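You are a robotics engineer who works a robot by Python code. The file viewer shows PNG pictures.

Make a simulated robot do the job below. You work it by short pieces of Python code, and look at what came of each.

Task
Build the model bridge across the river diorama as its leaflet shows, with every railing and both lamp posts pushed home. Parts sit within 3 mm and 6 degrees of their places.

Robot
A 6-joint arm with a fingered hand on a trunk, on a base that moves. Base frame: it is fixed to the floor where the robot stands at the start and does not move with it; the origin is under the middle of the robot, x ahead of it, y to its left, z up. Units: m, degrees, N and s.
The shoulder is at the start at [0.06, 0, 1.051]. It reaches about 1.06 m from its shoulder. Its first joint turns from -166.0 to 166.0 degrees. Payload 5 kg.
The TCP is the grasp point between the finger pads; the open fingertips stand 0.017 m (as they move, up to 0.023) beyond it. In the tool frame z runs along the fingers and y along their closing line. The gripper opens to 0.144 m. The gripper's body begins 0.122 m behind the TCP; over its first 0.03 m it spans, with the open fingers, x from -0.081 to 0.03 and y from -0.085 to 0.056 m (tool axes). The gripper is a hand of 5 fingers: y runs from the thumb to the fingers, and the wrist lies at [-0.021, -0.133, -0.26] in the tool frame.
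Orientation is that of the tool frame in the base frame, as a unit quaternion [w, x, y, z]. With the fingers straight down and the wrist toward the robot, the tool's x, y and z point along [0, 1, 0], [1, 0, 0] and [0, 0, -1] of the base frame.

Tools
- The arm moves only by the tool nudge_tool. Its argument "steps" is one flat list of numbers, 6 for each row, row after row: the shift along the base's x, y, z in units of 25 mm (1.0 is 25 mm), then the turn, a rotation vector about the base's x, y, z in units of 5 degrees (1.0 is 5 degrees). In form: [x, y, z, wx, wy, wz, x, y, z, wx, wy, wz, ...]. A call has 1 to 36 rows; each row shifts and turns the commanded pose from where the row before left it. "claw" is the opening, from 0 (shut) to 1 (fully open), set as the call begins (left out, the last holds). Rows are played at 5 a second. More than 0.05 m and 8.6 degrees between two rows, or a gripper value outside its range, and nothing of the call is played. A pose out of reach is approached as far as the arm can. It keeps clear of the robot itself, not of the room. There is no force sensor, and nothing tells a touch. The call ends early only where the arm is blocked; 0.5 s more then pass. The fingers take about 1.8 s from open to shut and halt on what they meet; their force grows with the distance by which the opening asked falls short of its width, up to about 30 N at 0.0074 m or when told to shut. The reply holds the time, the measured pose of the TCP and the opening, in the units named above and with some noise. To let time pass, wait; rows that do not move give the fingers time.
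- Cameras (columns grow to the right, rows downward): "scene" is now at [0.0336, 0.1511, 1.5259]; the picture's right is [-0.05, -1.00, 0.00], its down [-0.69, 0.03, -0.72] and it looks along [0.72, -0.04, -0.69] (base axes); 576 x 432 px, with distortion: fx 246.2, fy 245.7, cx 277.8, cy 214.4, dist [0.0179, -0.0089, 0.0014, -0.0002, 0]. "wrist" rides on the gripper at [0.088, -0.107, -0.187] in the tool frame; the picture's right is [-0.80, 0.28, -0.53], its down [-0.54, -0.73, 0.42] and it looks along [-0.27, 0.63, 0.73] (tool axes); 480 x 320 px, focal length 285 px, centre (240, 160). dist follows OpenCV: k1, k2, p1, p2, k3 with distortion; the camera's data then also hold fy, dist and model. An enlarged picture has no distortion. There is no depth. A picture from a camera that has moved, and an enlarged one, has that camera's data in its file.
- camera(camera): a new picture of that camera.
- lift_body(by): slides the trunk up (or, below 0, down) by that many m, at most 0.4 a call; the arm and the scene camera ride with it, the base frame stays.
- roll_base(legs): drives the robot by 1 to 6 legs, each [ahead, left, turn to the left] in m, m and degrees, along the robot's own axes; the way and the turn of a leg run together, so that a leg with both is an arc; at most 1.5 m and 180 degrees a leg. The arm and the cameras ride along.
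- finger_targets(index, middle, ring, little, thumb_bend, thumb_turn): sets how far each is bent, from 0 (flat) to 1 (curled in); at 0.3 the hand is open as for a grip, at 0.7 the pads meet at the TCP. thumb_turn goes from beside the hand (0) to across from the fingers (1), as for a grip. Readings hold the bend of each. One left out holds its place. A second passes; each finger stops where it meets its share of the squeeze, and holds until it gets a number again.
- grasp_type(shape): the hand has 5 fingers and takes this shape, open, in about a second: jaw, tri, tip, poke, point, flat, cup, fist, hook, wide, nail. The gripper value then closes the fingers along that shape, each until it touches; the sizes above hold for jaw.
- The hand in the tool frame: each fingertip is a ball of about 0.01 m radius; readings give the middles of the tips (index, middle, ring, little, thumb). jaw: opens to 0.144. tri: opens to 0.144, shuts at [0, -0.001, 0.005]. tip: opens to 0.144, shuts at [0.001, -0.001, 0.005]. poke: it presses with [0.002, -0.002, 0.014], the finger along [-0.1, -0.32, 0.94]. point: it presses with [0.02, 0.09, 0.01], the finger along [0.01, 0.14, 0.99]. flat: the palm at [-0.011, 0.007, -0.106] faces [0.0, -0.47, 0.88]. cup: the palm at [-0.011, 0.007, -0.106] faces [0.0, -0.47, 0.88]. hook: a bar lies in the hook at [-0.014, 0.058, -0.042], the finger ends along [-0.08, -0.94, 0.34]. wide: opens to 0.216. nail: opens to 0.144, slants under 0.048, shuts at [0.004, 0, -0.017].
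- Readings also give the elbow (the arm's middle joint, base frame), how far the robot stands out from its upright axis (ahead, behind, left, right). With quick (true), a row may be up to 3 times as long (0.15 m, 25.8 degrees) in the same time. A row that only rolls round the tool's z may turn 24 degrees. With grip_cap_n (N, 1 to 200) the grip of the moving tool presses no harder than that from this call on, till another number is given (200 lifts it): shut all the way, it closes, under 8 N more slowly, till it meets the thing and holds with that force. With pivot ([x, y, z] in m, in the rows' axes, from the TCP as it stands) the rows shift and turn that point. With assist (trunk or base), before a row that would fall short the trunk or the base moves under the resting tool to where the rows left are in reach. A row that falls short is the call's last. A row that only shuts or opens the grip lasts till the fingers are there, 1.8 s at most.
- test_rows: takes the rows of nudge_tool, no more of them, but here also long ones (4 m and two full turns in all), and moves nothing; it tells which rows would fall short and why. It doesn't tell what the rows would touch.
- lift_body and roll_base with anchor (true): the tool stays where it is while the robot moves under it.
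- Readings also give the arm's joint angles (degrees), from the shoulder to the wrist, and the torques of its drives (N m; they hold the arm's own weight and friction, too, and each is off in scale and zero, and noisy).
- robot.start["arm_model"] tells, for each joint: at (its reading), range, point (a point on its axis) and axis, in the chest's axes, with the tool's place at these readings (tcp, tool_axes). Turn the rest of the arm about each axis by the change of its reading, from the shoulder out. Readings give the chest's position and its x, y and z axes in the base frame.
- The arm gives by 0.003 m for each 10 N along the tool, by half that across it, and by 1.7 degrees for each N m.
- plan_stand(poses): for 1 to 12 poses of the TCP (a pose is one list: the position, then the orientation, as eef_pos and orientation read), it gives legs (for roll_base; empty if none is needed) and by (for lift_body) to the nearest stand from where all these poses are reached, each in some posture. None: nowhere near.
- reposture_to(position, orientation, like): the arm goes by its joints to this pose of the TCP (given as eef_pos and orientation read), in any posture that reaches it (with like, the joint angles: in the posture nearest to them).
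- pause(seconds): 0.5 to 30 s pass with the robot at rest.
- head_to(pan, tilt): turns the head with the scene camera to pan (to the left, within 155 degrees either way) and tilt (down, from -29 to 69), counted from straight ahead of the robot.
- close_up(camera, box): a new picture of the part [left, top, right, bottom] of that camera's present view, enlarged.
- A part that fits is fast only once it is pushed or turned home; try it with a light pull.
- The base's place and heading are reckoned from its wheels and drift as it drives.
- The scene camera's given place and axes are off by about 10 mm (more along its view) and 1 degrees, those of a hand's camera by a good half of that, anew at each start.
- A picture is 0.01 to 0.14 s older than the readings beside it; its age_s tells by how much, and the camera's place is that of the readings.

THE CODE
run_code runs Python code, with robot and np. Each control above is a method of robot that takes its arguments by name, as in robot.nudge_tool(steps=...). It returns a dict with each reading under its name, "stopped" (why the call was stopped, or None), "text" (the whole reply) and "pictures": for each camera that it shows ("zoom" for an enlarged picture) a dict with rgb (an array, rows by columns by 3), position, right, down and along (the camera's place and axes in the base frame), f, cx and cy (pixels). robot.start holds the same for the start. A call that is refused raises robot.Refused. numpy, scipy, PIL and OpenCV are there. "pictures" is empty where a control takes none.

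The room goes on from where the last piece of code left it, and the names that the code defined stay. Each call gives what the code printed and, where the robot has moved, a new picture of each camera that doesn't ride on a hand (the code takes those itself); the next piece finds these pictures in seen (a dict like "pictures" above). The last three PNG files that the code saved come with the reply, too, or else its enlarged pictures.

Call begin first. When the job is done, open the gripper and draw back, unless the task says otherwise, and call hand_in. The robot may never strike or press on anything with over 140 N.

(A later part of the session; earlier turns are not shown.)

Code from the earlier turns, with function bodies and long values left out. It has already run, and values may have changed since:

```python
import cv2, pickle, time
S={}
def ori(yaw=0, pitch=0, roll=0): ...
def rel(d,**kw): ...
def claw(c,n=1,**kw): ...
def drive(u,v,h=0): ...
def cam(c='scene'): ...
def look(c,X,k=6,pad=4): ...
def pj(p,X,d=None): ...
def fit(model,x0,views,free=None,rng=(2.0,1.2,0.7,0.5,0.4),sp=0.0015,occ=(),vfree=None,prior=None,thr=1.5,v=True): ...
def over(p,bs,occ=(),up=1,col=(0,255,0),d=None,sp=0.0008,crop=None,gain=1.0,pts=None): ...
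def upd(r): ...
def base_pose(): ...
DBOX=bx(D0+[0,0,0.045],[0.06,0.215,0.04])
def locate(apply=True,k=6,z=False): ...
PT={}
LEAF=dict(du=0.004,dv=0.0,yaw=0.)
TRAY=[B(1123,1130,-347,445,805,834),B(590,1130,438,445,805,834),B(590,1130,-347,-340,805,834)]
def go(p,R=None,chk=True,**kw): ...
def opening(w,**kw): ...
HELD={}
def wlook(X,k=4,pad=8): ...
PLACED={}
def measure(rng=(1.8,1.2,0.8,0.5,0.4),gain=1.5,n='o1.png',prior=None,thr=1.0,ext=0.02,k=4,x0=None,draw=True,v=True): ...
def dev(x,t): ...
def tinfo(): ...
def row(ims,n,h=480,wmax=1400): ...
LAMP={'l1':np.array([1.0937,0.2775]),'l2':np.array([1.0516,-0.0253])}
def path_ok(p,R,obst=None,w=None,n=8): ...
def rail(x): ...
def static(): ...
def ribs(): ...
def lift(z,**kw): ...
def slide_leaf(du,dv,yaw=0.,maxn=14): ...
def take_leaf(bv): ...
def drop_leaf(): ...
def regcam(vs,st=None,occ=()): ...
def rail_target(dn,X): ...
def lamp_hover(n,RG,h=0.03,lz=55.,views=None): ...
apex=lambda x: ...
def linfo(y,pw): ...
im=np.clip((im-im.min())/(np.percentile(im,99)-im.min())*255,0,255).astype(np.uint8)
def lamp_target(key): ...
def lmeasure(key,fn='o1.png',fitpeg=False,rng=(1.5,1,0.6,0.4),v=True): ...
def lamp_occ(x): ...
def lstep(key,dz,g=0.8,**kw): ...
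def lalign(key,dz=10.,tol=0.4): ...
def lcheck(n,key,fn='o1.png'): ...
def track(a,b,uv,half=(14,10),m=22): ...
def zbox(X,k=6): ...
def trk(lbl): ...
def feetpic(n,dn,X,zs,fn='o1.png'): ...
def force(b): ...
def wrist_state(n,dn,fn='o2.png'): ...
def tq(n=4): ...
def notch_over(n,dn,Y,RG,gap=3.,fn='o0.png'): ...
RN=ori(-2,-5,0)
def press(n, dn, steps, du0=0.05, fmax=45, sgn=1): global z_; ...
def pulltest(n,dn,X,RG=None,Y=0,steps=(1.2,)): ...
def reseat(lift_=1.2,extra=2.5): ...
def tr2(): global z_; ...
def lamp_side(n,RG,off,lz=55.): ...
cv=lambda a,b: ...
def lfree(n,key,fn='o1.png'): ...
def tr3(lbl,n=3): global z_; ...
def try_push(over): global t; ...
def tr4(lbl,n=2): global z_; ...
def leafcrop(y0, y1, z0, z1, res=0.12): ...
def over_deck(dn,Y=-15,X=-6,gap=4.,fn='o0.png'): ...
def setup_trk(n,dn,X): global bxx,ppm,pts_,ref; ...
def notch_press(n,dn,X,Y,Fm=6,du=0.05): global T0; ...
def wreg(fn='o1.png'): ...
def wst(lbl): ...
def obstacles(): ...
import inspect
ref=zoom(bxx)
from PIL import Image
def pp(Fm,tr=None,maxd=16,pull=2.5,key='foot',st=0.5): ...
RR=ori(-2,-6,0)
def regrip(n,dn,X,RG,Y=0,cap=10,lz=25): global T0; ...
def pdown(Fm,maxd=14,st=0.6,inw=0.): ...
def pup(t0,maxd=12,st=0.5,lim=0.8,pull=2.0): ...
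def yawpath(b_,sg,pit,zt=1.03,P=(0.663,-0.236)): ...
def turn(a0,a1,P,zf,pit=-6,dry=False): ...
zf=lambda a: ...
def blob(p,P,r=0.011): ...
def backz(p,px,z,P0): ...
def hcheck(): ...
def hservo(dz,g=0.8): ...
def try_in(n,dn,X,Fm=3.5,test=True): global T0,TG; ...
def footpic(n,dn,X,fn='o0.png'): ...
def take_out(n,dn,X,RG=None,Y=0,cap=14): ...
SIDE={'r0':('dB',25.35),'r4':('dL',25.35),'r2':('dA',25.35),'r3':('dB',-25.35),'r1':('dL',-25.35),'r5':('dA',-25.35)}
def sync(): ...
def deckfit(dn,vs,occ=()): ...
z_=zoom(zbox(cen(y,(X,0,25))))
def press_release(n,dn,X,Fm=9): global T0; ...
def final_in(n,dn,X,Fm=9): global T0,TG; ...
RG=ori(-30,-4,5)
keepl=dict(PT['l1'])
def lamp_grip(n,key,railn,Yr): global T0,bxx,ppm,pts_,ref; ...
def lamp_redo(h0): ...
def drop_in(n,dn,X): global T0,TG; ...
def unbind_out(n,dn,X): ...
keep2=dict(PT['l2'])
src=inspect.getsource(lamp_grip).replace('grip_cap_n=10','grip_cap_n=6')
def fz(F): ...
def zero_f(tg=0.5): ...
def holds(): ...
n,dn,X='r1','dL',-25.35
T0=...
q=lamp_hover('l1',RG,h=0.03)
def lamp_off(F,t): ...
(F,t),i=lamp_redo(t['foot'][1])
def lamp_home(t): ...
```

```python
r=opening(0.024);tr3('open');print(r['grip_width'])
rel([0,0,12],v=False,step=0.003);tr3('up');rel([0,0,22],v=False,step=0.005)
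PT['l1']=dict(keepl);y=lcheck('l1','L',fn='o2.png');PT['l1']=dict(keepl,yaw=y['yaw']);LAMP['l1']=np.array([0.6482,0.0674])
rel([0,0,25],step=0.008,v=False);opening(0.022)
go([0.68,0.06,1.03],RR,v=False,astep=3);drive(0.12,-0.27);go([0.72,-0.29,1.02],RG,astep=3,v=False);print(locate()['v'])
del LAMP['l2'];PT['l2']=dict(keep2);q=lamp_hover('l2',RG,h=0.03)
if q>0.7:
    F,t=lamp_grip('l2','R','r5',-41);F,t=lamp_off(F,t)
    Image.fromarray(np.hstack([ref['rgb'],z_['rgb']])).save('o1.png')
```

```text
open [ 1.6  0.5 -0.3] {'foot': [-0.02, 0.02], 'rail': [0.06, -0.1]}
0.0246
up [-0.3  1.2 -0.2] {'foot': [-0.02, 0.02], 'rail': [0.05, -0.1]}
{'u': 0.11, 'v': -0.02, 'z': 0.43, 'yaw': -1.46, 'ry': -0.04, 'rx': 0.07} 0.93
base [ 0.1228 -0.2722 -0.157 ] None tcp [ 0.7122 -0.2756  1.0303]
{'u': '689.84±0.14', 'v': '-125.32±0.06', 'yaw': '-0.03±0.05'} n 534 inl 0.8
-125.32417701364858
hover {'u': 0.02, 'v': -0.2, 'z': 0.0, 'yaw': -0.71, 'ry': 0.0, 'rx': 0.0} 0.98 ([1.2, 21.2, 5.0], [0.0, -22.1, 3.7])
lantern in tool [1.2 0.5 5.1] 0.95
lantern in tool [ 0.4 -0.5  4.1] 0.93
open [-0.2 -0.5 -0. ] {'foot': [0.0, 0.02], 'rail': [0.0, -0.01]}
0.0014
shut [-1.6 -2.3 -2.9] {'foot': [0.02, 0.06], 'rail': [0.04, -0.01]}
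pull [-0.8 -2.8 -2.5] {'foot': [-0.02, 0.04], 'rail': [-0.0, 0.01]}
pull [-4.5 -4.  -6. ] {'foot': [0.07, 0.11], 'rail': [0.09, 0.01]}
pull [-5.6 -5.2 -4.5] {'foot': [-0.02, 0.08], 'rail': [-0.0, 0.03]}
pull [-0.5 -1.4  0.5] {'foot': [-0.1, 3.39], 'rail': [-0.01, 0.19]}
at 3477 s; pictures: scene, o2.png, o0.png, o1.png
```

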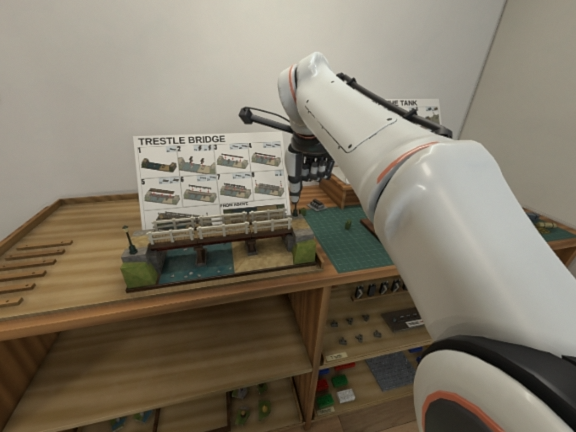

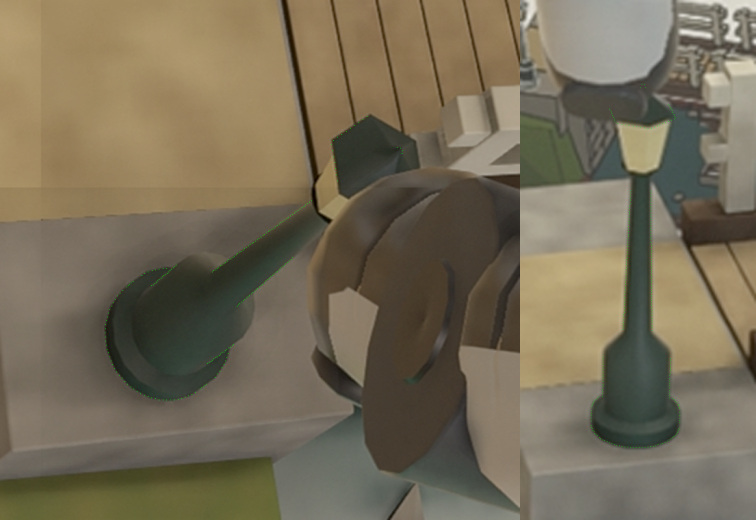

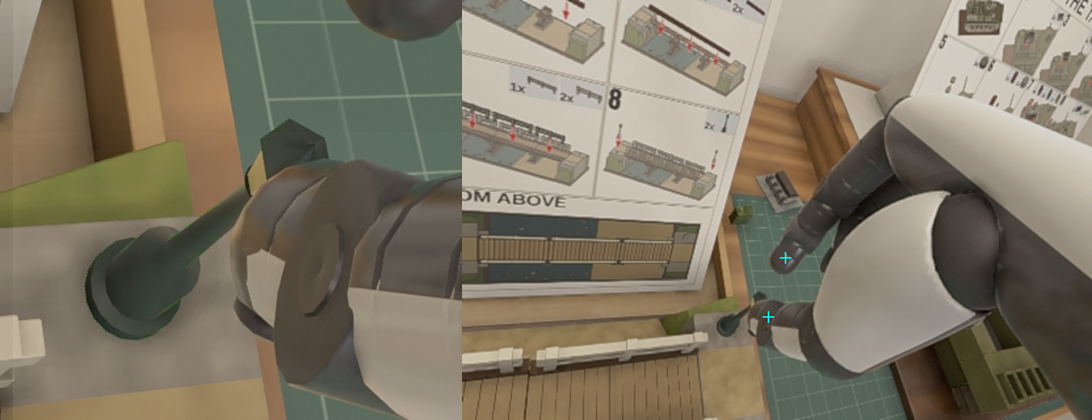

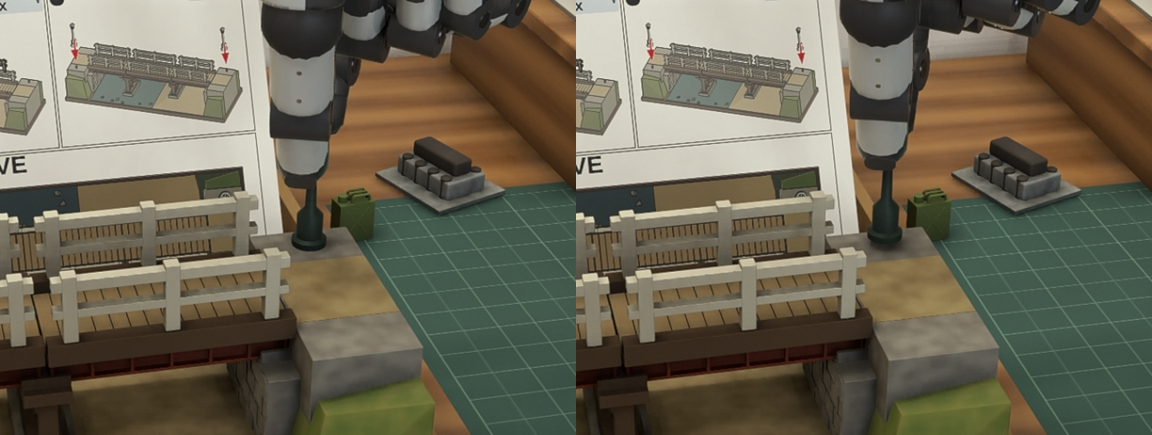

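```python
(F,t),i=lamp_redo(t['foot'][1]);ok=False
if i==4 and 2<t['foot'][1]<5.5: ok=lamp_home(t)
print(ok)
```

```text
0 [-1.2 -0.6  0.5]
1 [-0.2 -0.1  0.5]
2 [-0.   0.1  0.9]
3 [-0.2 -0.6  0. ]
4 [-1.6 -1.4  0.3]
back [-0.2 -1.2  0.2] {'foot': [-0.06, 4.43], 'rail': [-0.01, 0.2]}
dn [ 0.4 -0.3  1.1] {'foot': [-0.31, 0.23], 'rail': [-0.03, 0.2]}
dn [ 0.8 -0.9  0.7] {'foot': [-0.28, 0.11], 'rail': [-0.03, 0.2]}
dn [1.1 0.5 2.3] {'foot': [-0.31, 0.01], 'rail': [-0.04, 0.19]}
dn [3.5 2.5 3.5] {'foot': [-0.0, 0.0], 'rail': [-0.02, -0.0]}
dn [6.8 4.4 5. ] {'foot': [-0.1, -0.03], 'rail': [-0.1, -0.0]}
z [5.8 3.9 4.9] {'foot': [-0.1, -0.03], 'rail': [-0.1, -0.0]}
z [4.7 3.1 6.1] {'foot': [-0.09, -0.03], 'rail': [-0.1, -0.01]}
z [4.5 3.6 5.8] {'foot': [-0.09, -0.03], 'rail': [-0.1, -0.01]}
z [2.6 1.8 2.5] {'foot': [0.02, 0.01], 'rail': [0.02, -0.01]}
z [2.3 1.4 2.3] {'foot': [0.03, 0.01], 'rail': [0.02, -0.01]}
z [-0.1 -0.7 -1.3] {'foot': [-0.01, 0.02], 'rail': [-0.02, 0.0]}
pull [ 0.9 -0.7 -0.3] {'foot': [-0.03, 0.01], 'rail': [-0.04, 0.02]}
pull [-2.  -1.9 -1. ] {'foot': [0.09, 0.08], 'rail': [0.07, 0.0]}
HOLDS
rest [ 0.4 -0.2  1.4] {'foot': [-0.05, 0.03], 'rail': [-0.05, 0.01]}
True
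at 3514 s; pictures: scene, o1.png
```

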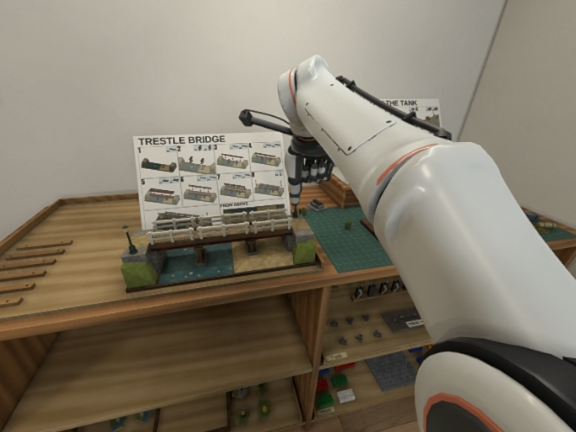

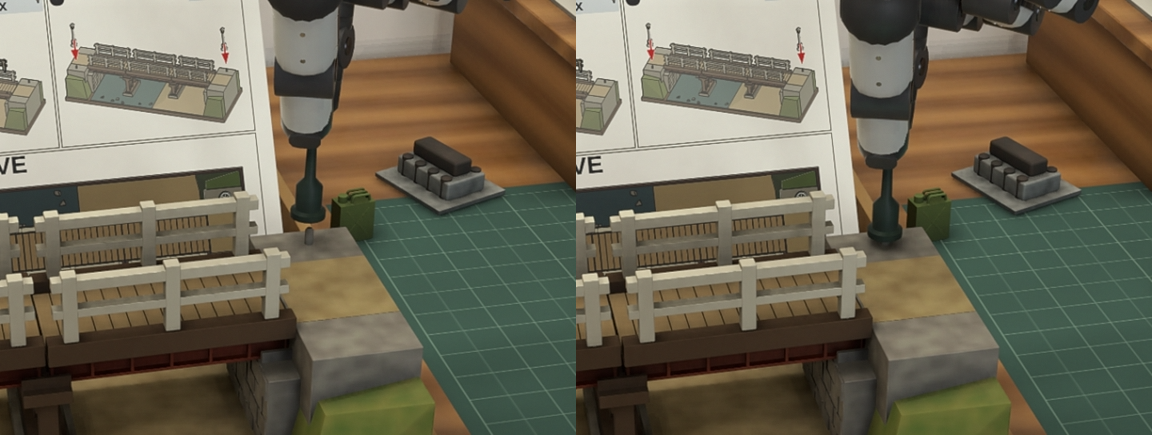

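```python
k=0
for i in range(5):
    rel([0,0,0.5],v=False);k+=1;F,t=tr3('pull')
    if fz(F)<-2.8 or t['foot'][1]>0.7: break
good=fz(F)<-2.8 and t['foot'][1]<0.4
rel([0,0,-0.5*k],v=False);F,t=tr3('rest');print(good)
if good:
    r=opening(0.024);tr3('open');print(r['grip_width'])
    rel([0,0,12],v=False,step=0.003);tr3('up');rel([0,0,22],v=False,step=0.005)
    PT['l2']=dict(keep2);y=lcheck('l2','R');LAMP['l2']=np.array([0.7283,-0.3121])
```

```text
pull [0.9 0.2 1.1] {'foot': [-0.06, 0.02], 'rail': [-0.05, 0.02]}
pull [-1.8 -1.1  1.4] {'foot': [-0.08, 0.03], 'rail': [-0.09, 0.02]}
pull [-3.8 -3.8 -4.4] {'foot': [0.03, 0.1], 'rail': [0.03, 0.02]}
rest [ 0.  -0.6  1.2] {'foot': [-0.1, 0.02], 'rail': [-0.1, 0.03]}
True
open [-0.5 -1.1  0.6] {'foot': [-0.0, 0.04], 'rail': [-0.03, 0.03]}
0.0252
up [-0.7 -0.5  0.3] {'foot': [-0.02, 0.04], 'rail': [-0.02, 0.03]}
{'u': 0.57, 'v': -0.19, 'z': -1.12, 'yaw': -2.41, 'ry': 0.46, 'rx': 0.16} 0.78
at 3528 s; pictures: scene, o1.png
```

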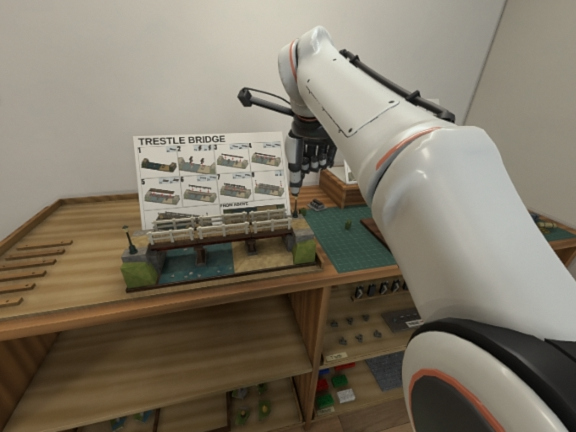

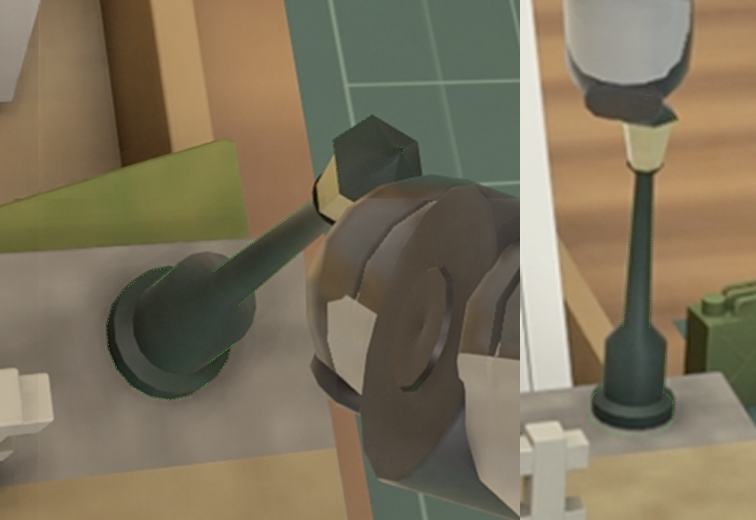

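```python
rel([0,0,35],step=0.008,v=False);go([0.68,-0.27,1.03],ori(0,0,0),v=False,astep=3)
take_leaf(-0.08)
```

```text
chest z 1.168 tcp [ 0.6603 -0.2698  1.4486]
base [ 0.2355 -0.0776 -0.3786] None tcp [ 0.8139 -0.0829  1.2493]
{'u': '689.46±0.12', 'v': '-122.59±0.07', 'yaw': '-0.15±0.04'} n 483 inl 0.93
leaflet du,dv,yaw [  0.98 -87.68   0.45] inl 325 / 395
at [ 0.9316 -0.1132  1.0628] err [-1.7 -1.1 -0.5] [-0.3  0.2 -0.2] w 0.0444 q [4.8, 37.4, 0.0, 67.7, -22.0, 80.1, -28.5]
0.0001 [[ 0.0122  0.0058  0.0073]
 [-0.0119  0.0065  0.0059]
 [-0.0003 -0.0133  0.0043]]
leaflet du,dv,yaw [ -0.7  -88.82   1.06] inl 273 / 354
at 3559 s; pictures: scene, 10294_zoom.png, 10296_zoom.png, 10304_zoom.png
```

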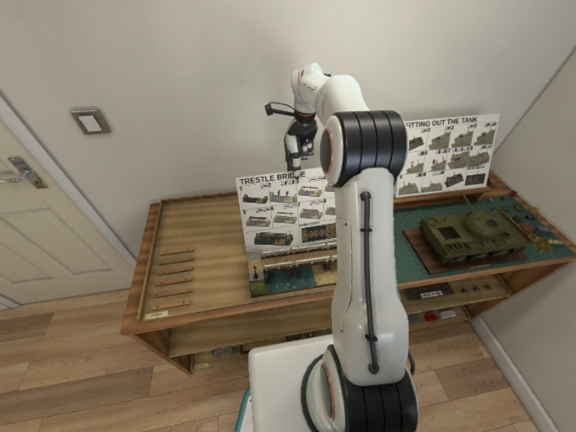

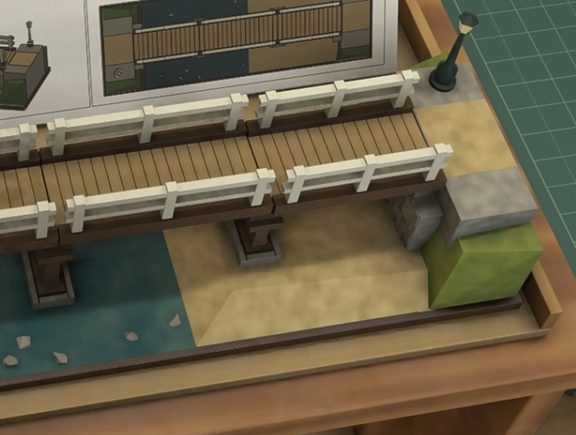

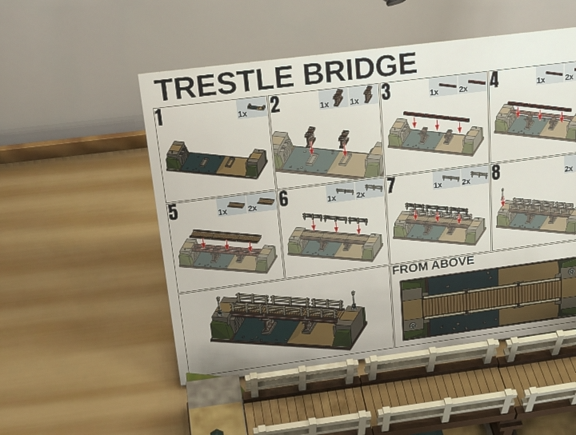

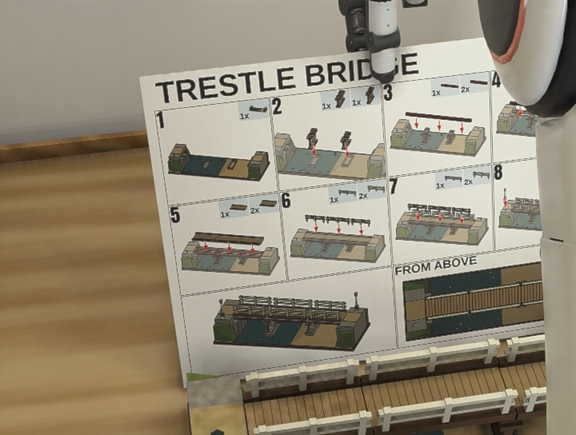

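```python
ok=slide_leaf(0.0,0.0);print(ok,LEAF)
if ok: drop_leaf()
```

```text
leaflet du,dv,yaw [  1.75 -71.38   3.08] inl 277 / 353
leaflet du,dv,yaw [ -0.36 -52.     2.17] inl 263 / 353
leaflet du,dv,yaw [  0.59 -32.99   0.7 ] inl 284 / 369
leaflet du,dv,yaw [  0.9  -11.29  -0.1 ] inl 286 / 369
leaflet du,dv,yaw [-1.6  -0.21  0.1 ] inl 288 / 366
True {'du': np.float64(-0.0015957278063422563), 'dv': np.float64(-0.00020917257178931694), 'yaw': np.float64(0.10365670213165822)}
leaflet du,dv,yaw [-2.39 -0.26 -0.2 ] inl 316 / 405
at 3572 s; pictures: scene, 10318_zoom.png, 10321_zoom.png, 10327_zoom.png
```

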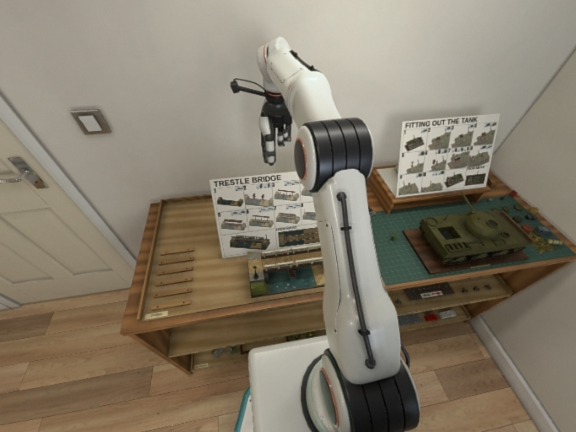

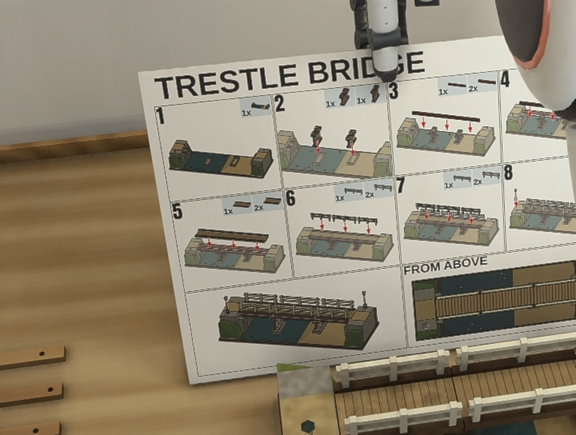

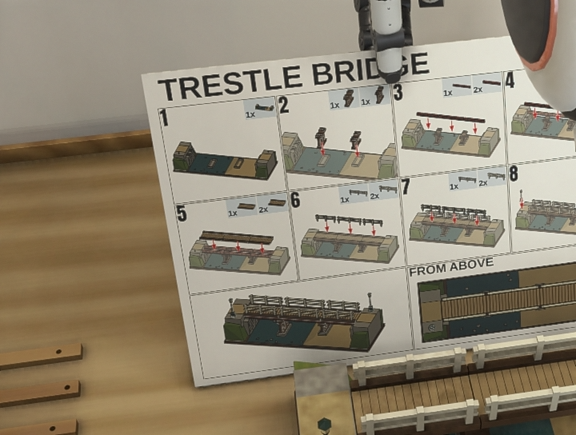

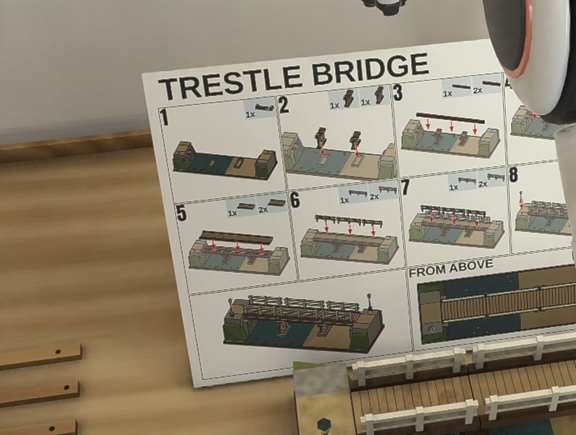

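```python
go([0.82,-0.026,1.22],ori(0,15,0),v=False,chk=False,step=0.012);upd(robot.grasp_type(shape='tip'));opening(0.02)
go([0.76,-0.08,1.25],ori(0,0,0),v=False)
drive(0.09,-0.122);go([0.64,-0.122,1.20],RR,v=False);lift(0.9,anchor=True);go([0.64,-0.122,1.05],RR,v=False);lift(0.72,anchor=True)
upd(robot.head_to(pan=-13,tilt=28));print(locate()['v'])
go([0.62,-0.122,1.0],RR,v=False)
ps=look('scene',DBOX,6);regcam([ps]);print(fit.q)
Image.fromarray(ps['rgb']).save('o0.png');row([over(ps,static(),gain=1.2)],'o1.png',620)
```

```text
base [ 0.0905 -0.1216 -0.14  ] None tcp [ 0.6135 -0.1235  1.2509]
chest z 0.9023 tcp [ 0.6425 -0.1209  1.2006]
chest z 0.7176 tcp [ 0.6406 -0.1234  1.0509]
{'u': '689.33±0.16', 'v': '-122.54±0.06', 'yaw': '0.02±0.06'} n 599 inl 0.8
-122.54374103465713
0.84009324009324
at 3596 s; pictures: scene, o0.png, o1.png
```

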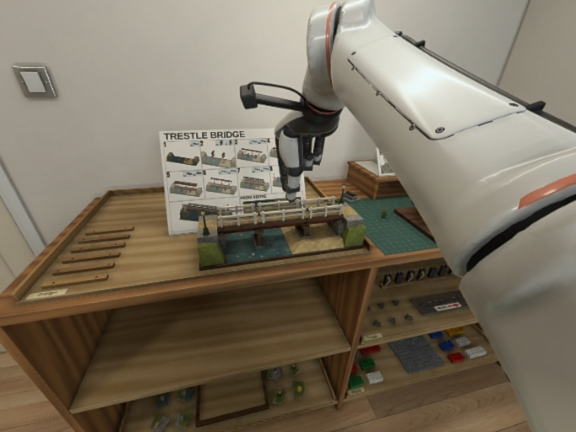

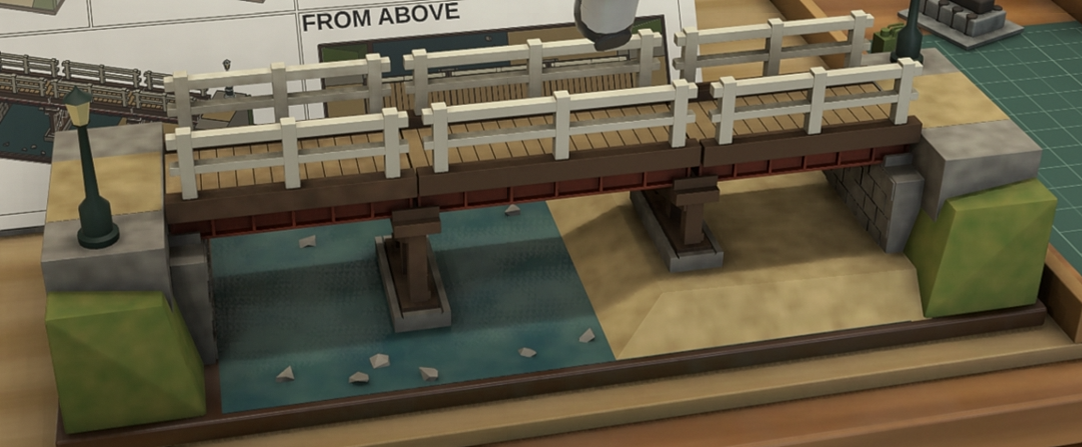

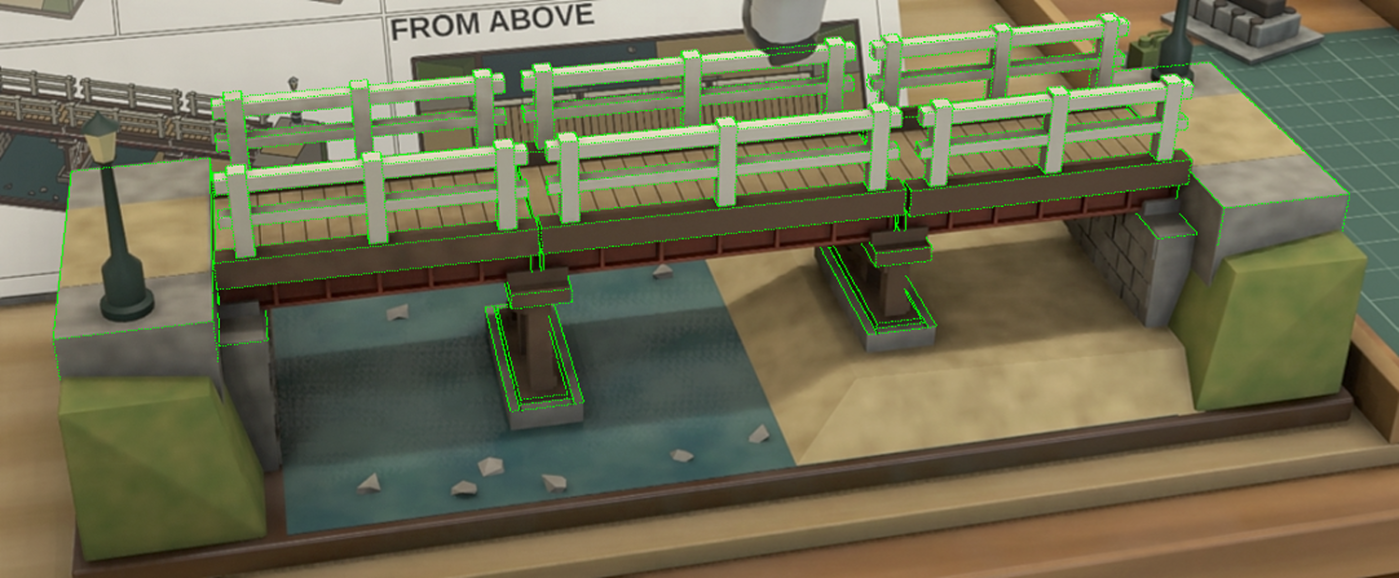

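```python
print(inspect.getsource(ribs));print(PLACED['g1'][0].__name__);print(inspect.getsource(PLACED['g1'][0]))
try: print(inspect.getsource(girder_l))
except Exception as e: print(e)
RL=ori(0,-26,0)
drive(-0.12,-0.122);print(S['p']);go([0.45,-0.122,0.95],ori(0,-12,0),v=False);lift(0.60,anchor=True)
print(path_ok([0.50,-0.15,0.82],RL));print([ (np.round(b['c'],3),np.round(b['h'],3)) for b in TRAY])
```

```text
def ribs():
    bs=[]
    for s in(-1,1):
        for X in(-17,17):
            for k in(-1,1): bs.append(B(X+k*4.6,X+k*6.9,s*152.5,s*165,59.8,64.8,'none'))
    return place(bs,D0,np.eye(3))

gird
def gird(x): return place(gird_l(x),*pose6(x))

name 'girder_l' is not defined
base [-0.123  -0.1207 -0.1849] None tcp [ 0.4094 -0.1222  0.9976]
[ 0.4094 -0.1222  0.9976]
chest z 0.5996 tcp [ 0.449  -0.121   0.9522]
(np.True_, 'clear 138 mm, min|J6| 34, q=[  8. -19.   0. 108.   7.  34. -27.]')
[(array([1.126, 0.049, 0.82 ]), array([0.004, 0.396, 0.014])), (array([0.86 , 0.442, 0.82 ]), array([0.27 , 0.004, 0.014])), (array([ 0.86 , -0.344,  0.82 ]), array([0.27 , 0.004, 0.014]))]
at 3601 s; pictures: scene
```

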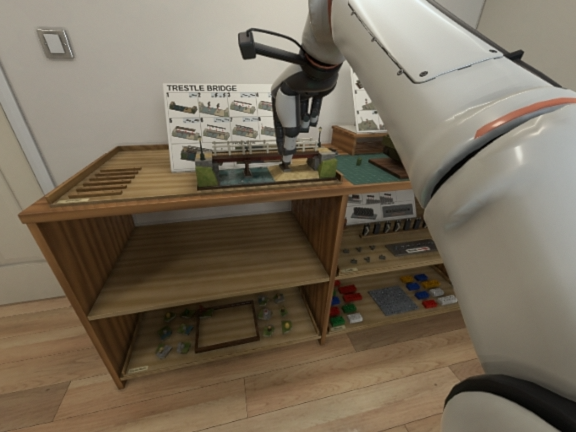

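```python
go([0.48,-0.17,0.84],RL,v=False,astep=3,step=0.012);go([0.48,-0.17,0.79],RL,step=0.012)
print(path_ok([0.48,-0.17,0.71],RL));go([0.48,-0.17,0.71],RL,step=0.012)
p0=cam('wrist');print(p0['position'])
pw=wlook(np.array([[0.66,0.06,0.83],[0.66,-0.30,0.83],[0.66,0.06,0.93],[0.66,-0.3,0.93]]),4);regcam([pw]);print(fit.q)
row([p0['rgb']],'o0.png',400);row([over(pw,[],gain=1.6)],'o1.png',620)
```

```text
at [ 0.4781 -0.1706  0.7898] err [0.9 1.5 1.7] [-0.2 -0.   0. ] w 0.0189 q [12.5, -22.1, 0.0, 114.4, 16.6, 31.8, -35.9]
(np.True_, 'clear 137 mm, min|J6| 21, q=[ 13. -21.   0. 125.  35.  21. -50.]')
at [ 0.4794 -0.1685  0.7078] err [ 0.5 -0.3  3.8] [-0.4 -0.2  0. ] w 0.0189 q [12.3, -21.4, 0.0, 125.0, 33.4, 20.4, -47.8]
[ 0.298  -0.0803  0.829 ]
0.3333333333333333
at 3608 s; pictures: scene, o0.png, o1.png
```

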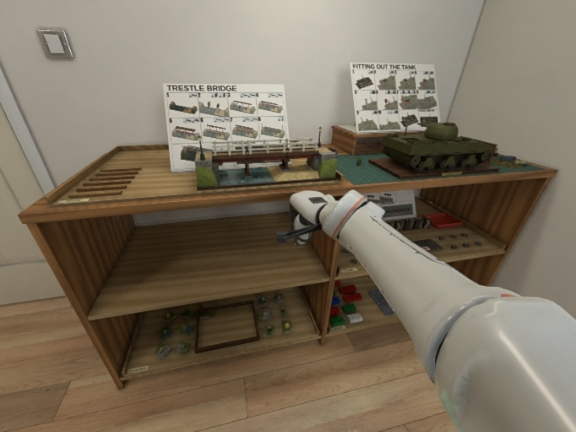

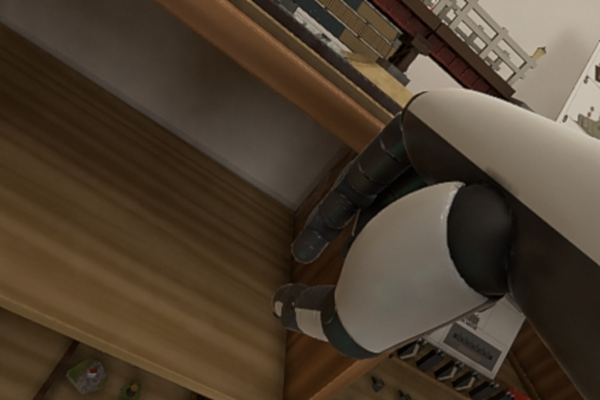

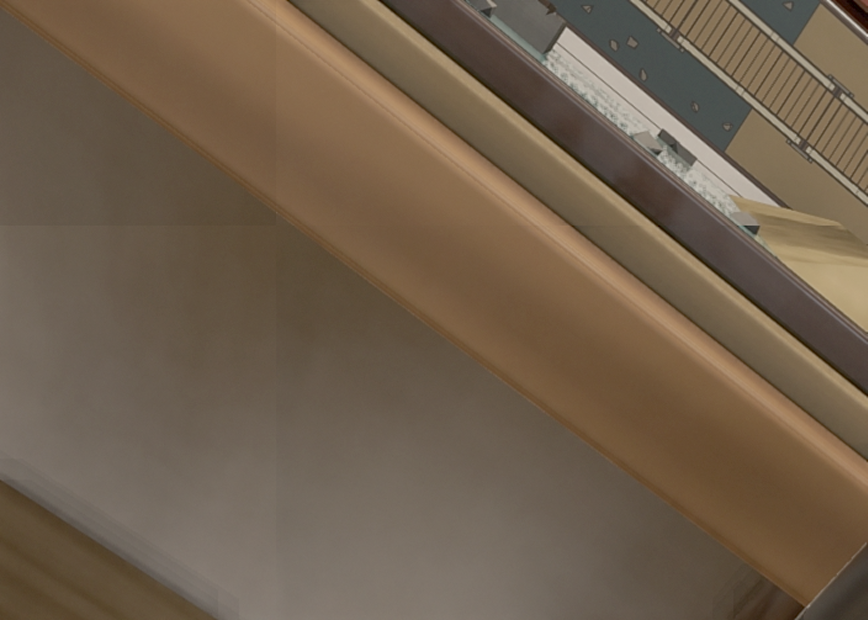

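```python
RL2=ori(0,-42,0)
for p_ in([0.49,-0.17,0.765],[0.49,-0.10,0.765],[0.49,-0.24,0.765]): print(path_ok(p_,RL2))
go([0.48,-0.17,0.77],RL,v=False,step=0.012);print(path_ok([0.49,-0.17,0.765],RL2))
```

```text
(np.True_, 'clear 139 mm, min|J6| 15, q=[  14.  -26.    0.  131.   99.   16. -111.]')
(False, 'IK fails at 1.00 q=[   0.  -27.    0.  132.  164.    4. -166.] e=1.4')
(np.True_, 'clear 105 mm, min|J6| 20, q=[  26.  -22.    0.  127.   89.   31. -111.]')
(np.True_, 'clear 137 mm, min|J6| 16, q=[  14.  -26.    0.  131.   99.   16. -111.]')
at 3609 s; pictures: scene
```

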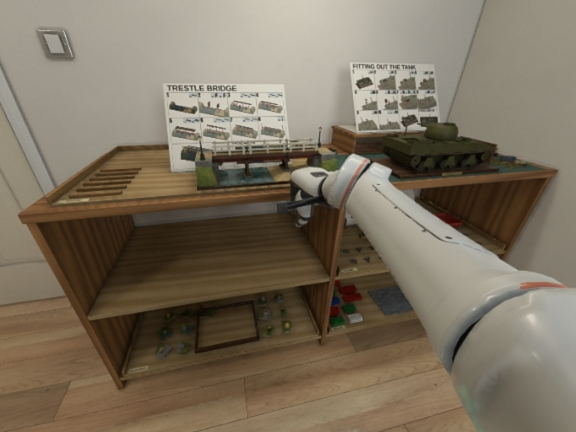

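```python
go([0.49,-0.18,0.765],RL2,astep=1.5,step=0.006)
p0=cam('wrist');print(p0['position'])
def under(vc,k=6,hw=0.07):
    pw=wlook(np.array([[0.67,vc+a,z] for a in(-hw,hw) for z in(0.845,0.915)]),k);return pw
def level(p,P,w=(330,120),up=1.):
    # picture turned so that the bridge runs level
    a=pj(p,np.array([P,np.array(P)+[0,-0.01,0]]));d=a[1]-a[0];ang=np.degrees(np.arctan2(d[1],d[0]));M=cv2.getRotationMatrix2D(tuple(a[0]),ang,up);M[:,2]+=np.array([w[0],w[1]])-a[0]
    return cv2.warpAffine(np.clip(p['rgb'].astype(float)*1.7,0,255).astype(np.uint8),M,(2*w[0],2*w[1]),flags=cv2.INTER_CUBIC),M
pw=under(-0.122,hw=0.09);im,M=level(pw,[0.67,-0.122,0.878],(600,220),1.4)
row([p0['rgb']],'o0.png',400);Image.fromarray(im).save('o1.png')
```

```text
t: 3611.4
eef_pos: [0.4865, -0.1149, 0.7687]
orientation: [0.183, 0.638, 0.719, 0.206]
grip_width: 0.0189
shape: tip
bend: [0.65, 0.93, 0.95, 0.96, 0.65, 1.0]
fingertips: [[0.001, 0.0193, 0.0043], [-0.0125, -0.0049, -0.0665], [-0.0352, -0.0102, -0.0787], [-0.0506, -0.0125, -0.0881], [-0.0004, -0.021
Traceback (most recent call last):
  File "code357", line 1, in <module>
    go([0.49,-0.18,0.765],RL2,astep=1.5,step=0.006)
    ~~^^^^^^^^^^^^^^^^^^^^^^^^^^^^^^^^^^^^^^^^^^^^^
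  File "code33", line 25, in go
    r=move(np.array(p)+b[:3]/1000,rv(np.radians(b[3:]))@R,**kw)
  File "code14", line 17, in move
    r=play(rows(C['p'],C['R'],p,R,step,astep),**kw)
  File "code103", line 11, in play
    print(r['text'][:300]);after_base();raise RuntimeError(f"move not as commanded: {r['stopped']} err {e.round(1)}")
                                        ^^^^^^^^^^^^^^^^^^^^^^^^^^^^^^^^^^^^^^^^^^^^^^^^^^^^^^^^^^^^^^^^^^^^^^^^^^^^^
RuntimeError: move not as commanded: None err [  7.8  -6.9  -1.4  -0.3 -10.1  -0.2]
at 3611 s; pictures: scene
```

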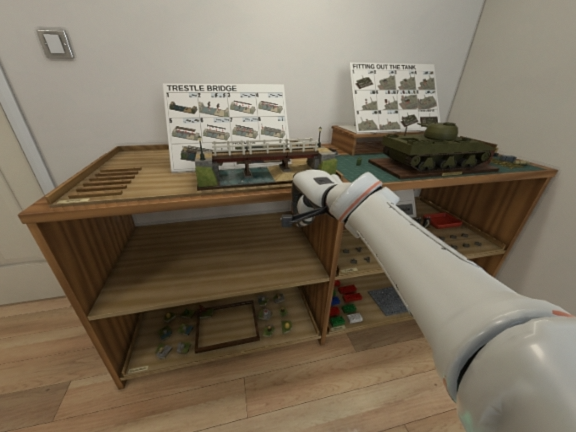

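```python
print(S['r']['text'][-900:])
p0=cam('wrist');print(p0['position'])
def under(vc,k=6,hw=0.07):
    pw=wlook(np.array([[0.67,vc+a,z] for a in(-hw,hw) for z in(0.845,0.915)]),k);return pw
def level(p,P,w=(330,120),up=1.):
    a=pj(p,np.array([P,np.array(P)+[0,-0.01,0]]));d=a[1]-a[0];ang=np.degrees(np.arctan2(d[1],d[0]));M=cv2.getRotationMatrix2D(tuple(a[0]),ang,up);M[:,2]+=np.array([w[0],w[1]])-a[0]
    return cv2.warpAffine(np.clip(p['rgb'].astype(float)*1.7,0,255).astype(np.uint8),M,(2*w[0],2*w[1]),flags=cv2.INTER_CUBIC),M
pw=under(-0.18,hw=0.11);im,M=level(pw,[0.67,-0.18,0.878],(650,220),1.3)
row([p0['rgb']],'o0.png',400);Image.fromarray(im).save('o1.png')
```

```text
t: 3611.4
eef_pos: [0.4865, -0.1149, 0.7687]
orientation: [0.183, 0.638, 0.719, 0.206]
grip_width: 0.0189
shape: tip
bend: [0.65, 0.93, 0.95, 0.96, 0.65, 1.0]
fingertips: [[0.001, 0.0193, 0.0043], [-0.0125, -0.0049, -0.0665], [-0.0352, -0.0102, -0.0787], [-0.0506, -0.0125, -0.0881], [-0.0004, -0.021, 0.0054]]
joint angles: [13.8, -23.8, 0.0, 122.0, 39.5, 21.8, -54.1]
joint torques: [0.18, -15.6, 0.42, -17.43, 0.68, -2.11, 0.09]
elbow: [-0.1671, -0.1165, 0.9399]
joints allow a turn about the tool's z of: [0.0, 0.0]
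trunk travel left (down, up): [-0.009, 0.581]
robot x, y, heading: [-0.1229, -0.1306, 6.4]
stands out: [0.641, 0.319, 0.319, 0.319]
chest position: [-0.1199, -0.1331, 0.5996]
chest axes: [[0.9937, 0.1117, -0.0003], [-0.1117, 0.9937, -0.0003], [0.0002, 0.0003, 1.0]]
head pan, tilt: [-12.9, 28.1]
[ 0.2902 -0.085   0.8698]
at 3611 s; pictures: o0.png, o1.png
```

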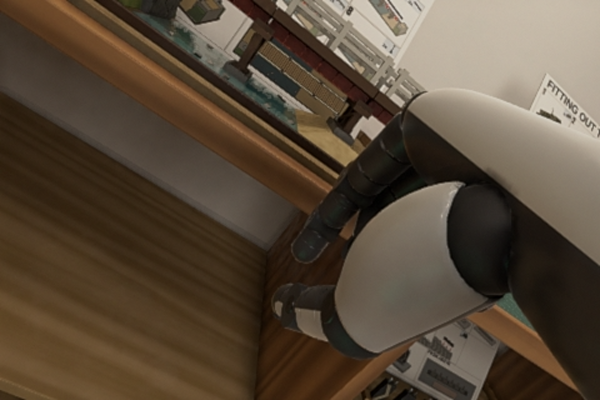

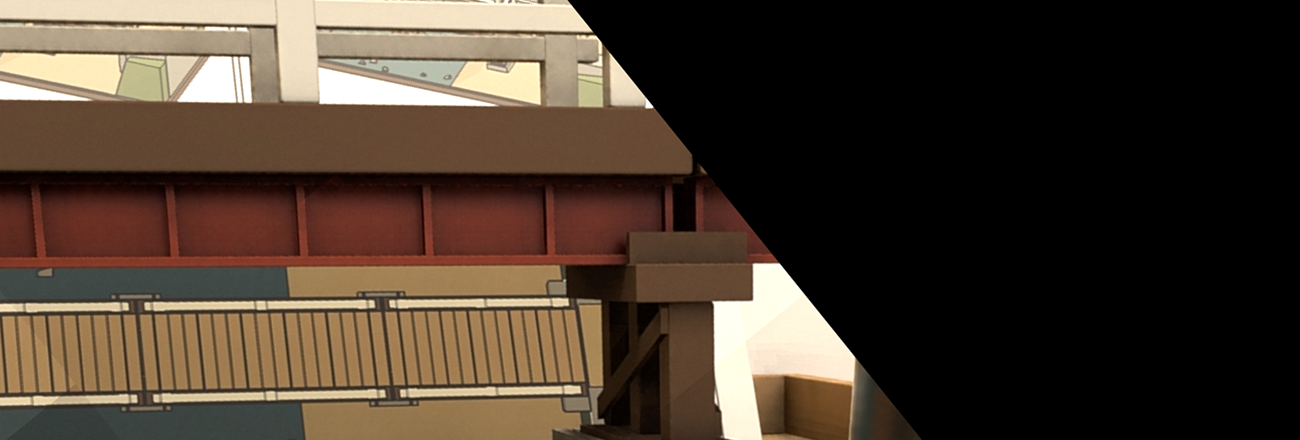

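```python
def look_gap(vc,fn=None):
    for i in range(2):
        cv_=cam('wrist')['position'][1]
        if abs(cv_-vc)>0.004: bu,bv,bh=base_pose();drive(bu,bv+vc-cv_)
    pw=wlook(np.array([[0.67,vc+a,z] for a in(-0.03,0.03) for z in(0.855,0.905)]),6);regcam([pw]);print(pw['position'].round(4),round(fit.q,2))
    im,M=level(pw,[0.668,vc,0.880],(320,200),2.0)
    for vv in np.arange(-0.02,0.0201,0.005):
        for uu,zz,col in((0.6673,0.8665,(0,255,0)),):
            a=M@np.r_[pj(pw,np.array([[uu,vc+vv,zz]]))[0],1];cv2.line(im,(int(a[0]),int(a[1])-(8 if abs(vv)<1e-6 else 3)),(int(a[0]),int(a[1])+3),col,1)
    return im,pw
imB,pB=look_gap(-0.0602);imA,pA=look_gap(-0.1846)
Image.fromarray(np.hstack([imB,imA])).save('o1.png')
```

```text
base [-0.1221 -0.0964 -0.1793] None tcp [ 0.484  -0.149   0.7689]
[ 0.2903 -0.0603  0.8691] 0.63
base [-0.1225 -0.2251 -0.2254] None tcp [ 0.4832 -0.2772  0.7698]
base [-0.1234 -0.2174 -0.2311] None tcp [ 0.482  -0.2701  0.7694]
[ 0.2894 -0.1815  0.87  ] 0.48
at 3614 s; pictures: scene, o1.png
```

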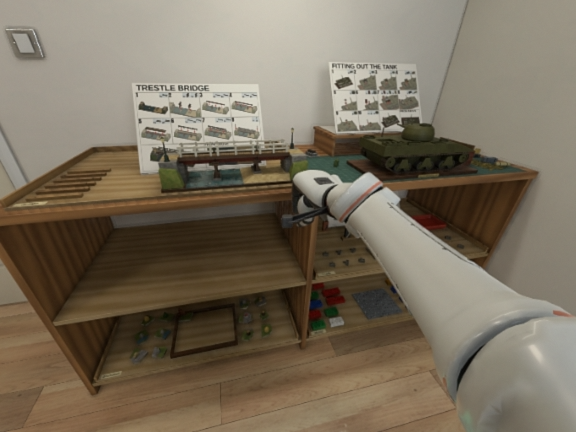

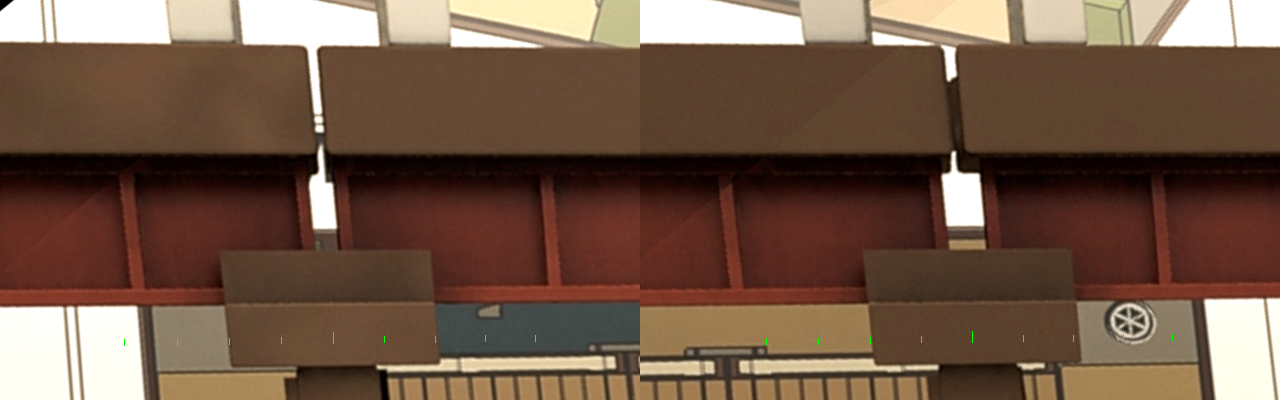

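```python
bv=base_pose()[1]
go([0.47,S['p'][1],0.83],RL,v=False,astep=1.5,step=0.008);go([0.45,bv,0.95],ori(0,-12,0),v=False,astep=2,step=0.012);go([0.46,bv,1.02],RR,v=False,astep=2,step=0.012)
lift(0.72,anchor=True);drive(0.12,-0.122);upd(robot.head_to(pan=-13,tilt=28));print(locate()['v'])
go([0.70,-0.122,1.0],RN,v=False);claw(0,grip_cap_n=10);print(tinfo()[:2]);sync()
notch_press('r4','dL',25.35,51.5,Fm=3.2,du=-0.12)
```

```text
chest z 0.7211 tcp [ 0.4606 -0.2185  1.0196]
base [ 0.1227 -0.1203 -0.3235] None tcp [ 0.7054 -0.1202  1.0188]
{'u': '688.36±0.15', 'v': '-124.37±0.06', 'yaw': '-0.17±0.05'} n 533 inl 0.78
-124.37011251088474
([3.8, 4.4, 6.1], [-0.4, -11.1, 4.7])
notch err [ -1.1   0.2 -10.5] 0.84
notch err [ 0.1 -0.2 -0. ] 0.84
press [1.2 1.5 1.8] {'postL': [0.01, -1.1], 'postR': [-0.55, 1.05], 'midP': [-0.31, 0.97], 'kerbL': [0.04, 1.21], 'kerbR': [0.05, 1.36]}
press [3.3 2.6 4.3] {'postL': [0.19, -1.83], 'postR': [-0.72, 0.89], 'midP': [-0.4, 0.78], 'kerbL': [-0.05, 2.36], 'kerbR': [0.08, 2.9]}
press [5.4 6.  6. ] {'postL': [-0.08, -2.2], 'postR': [-0.87, 1.03], 'midP': [-0.52, 0.82], 'kerbL': [-0.1, 2.56], 'kerbR': [0.07, 3.41]}
off [-0.7  0.4  1.1] {'postL': [0.06, 10.79], 'postR': [-0.17, 0.04], 'midP': [-0.12, 0.01], 'kerbL': [0.02, 0.02], 'kerbR': [0.01, 0.11]}
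at 3657 s; pictures: scene, o0.png
```

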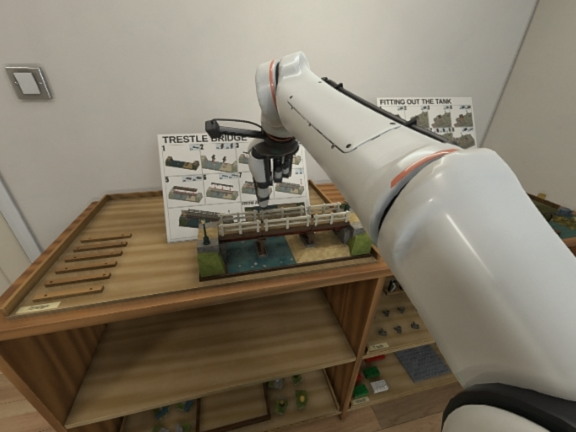

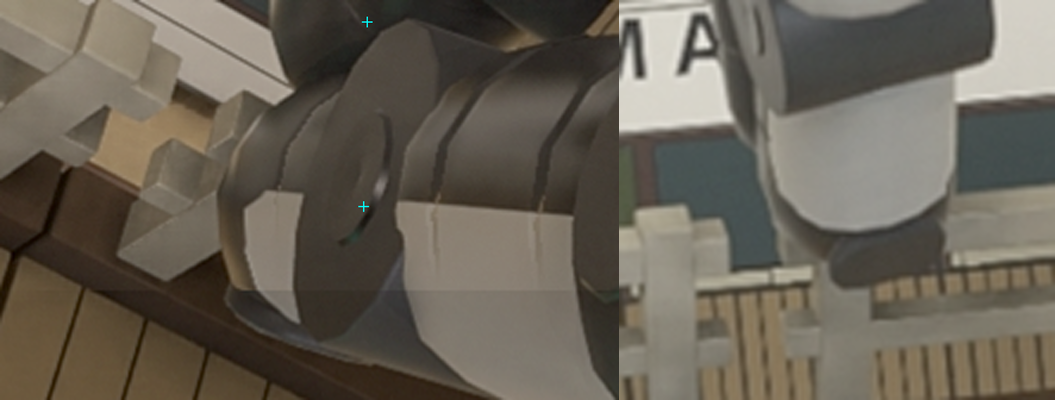

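```python
def peg_press(n,Y,Fm=3.0):
    global T0
    dn,X=SIDE[n];off=-2.6 if X>0 else 0.;du=-0.15 if X>0 else 0.05
    notch_over(n,dn,Y,RN);rel([off,0,0],v=False,step=0.001);T0=tq(2)[0];setup_trk(n,dn,X);rel([0,0,-2],v=False,step=0.001);tot=2
    for i in range(6):
        rel([du*1.2,0,-1.2],v=False,step=0.001);tot+=1.2;F,t=tr4('press')
        if fz(F)>Fm or max(t['kerbL'][1],t['kerbR'][1])>2.5: break
    rel([-du*(tot-2),0,tot],v=False,step=0.002);rel([0,0,9],v=False,step=0.004);tr4('off',1);rel([0,0,10],v=False,step=0.005)
rel([0,0,10],v=False,step=0.005);peg_press('r4',-51.5)
```

```text
notch err [-1.3  0.4 -8. ] 0.8
notch err [0.  0.2 0.5] 0.8
press [0.9 0.6 1.3] {'postL': [0.04, 0.06], 'postR': [-0.22, -2.38], 'midP': [0.1, 0.08], 'kerbL': [-0.02, 0.22], 'kerbR': [-0.02, 0.16]}
press [4.6 3.  3.3] {'postL': [0.08, 0.03], 'postR': [-0.16, -3.67], 'midP': [0.15, 0.02], 'kerbL': [-0.05, 0.43], 'kerbR': [0.0, 0.14]}
off [-0.5  0.9  0.2] {'postL': [0.29, 0.09], 'postR': [0.87, 9.02], 'midP': [0.35, -0.17], 'kerbL': [-0.07, 0.07], 'kerbR': [0.08, -0.21]}
at 3692 s; pictures: scene, o0.png
```

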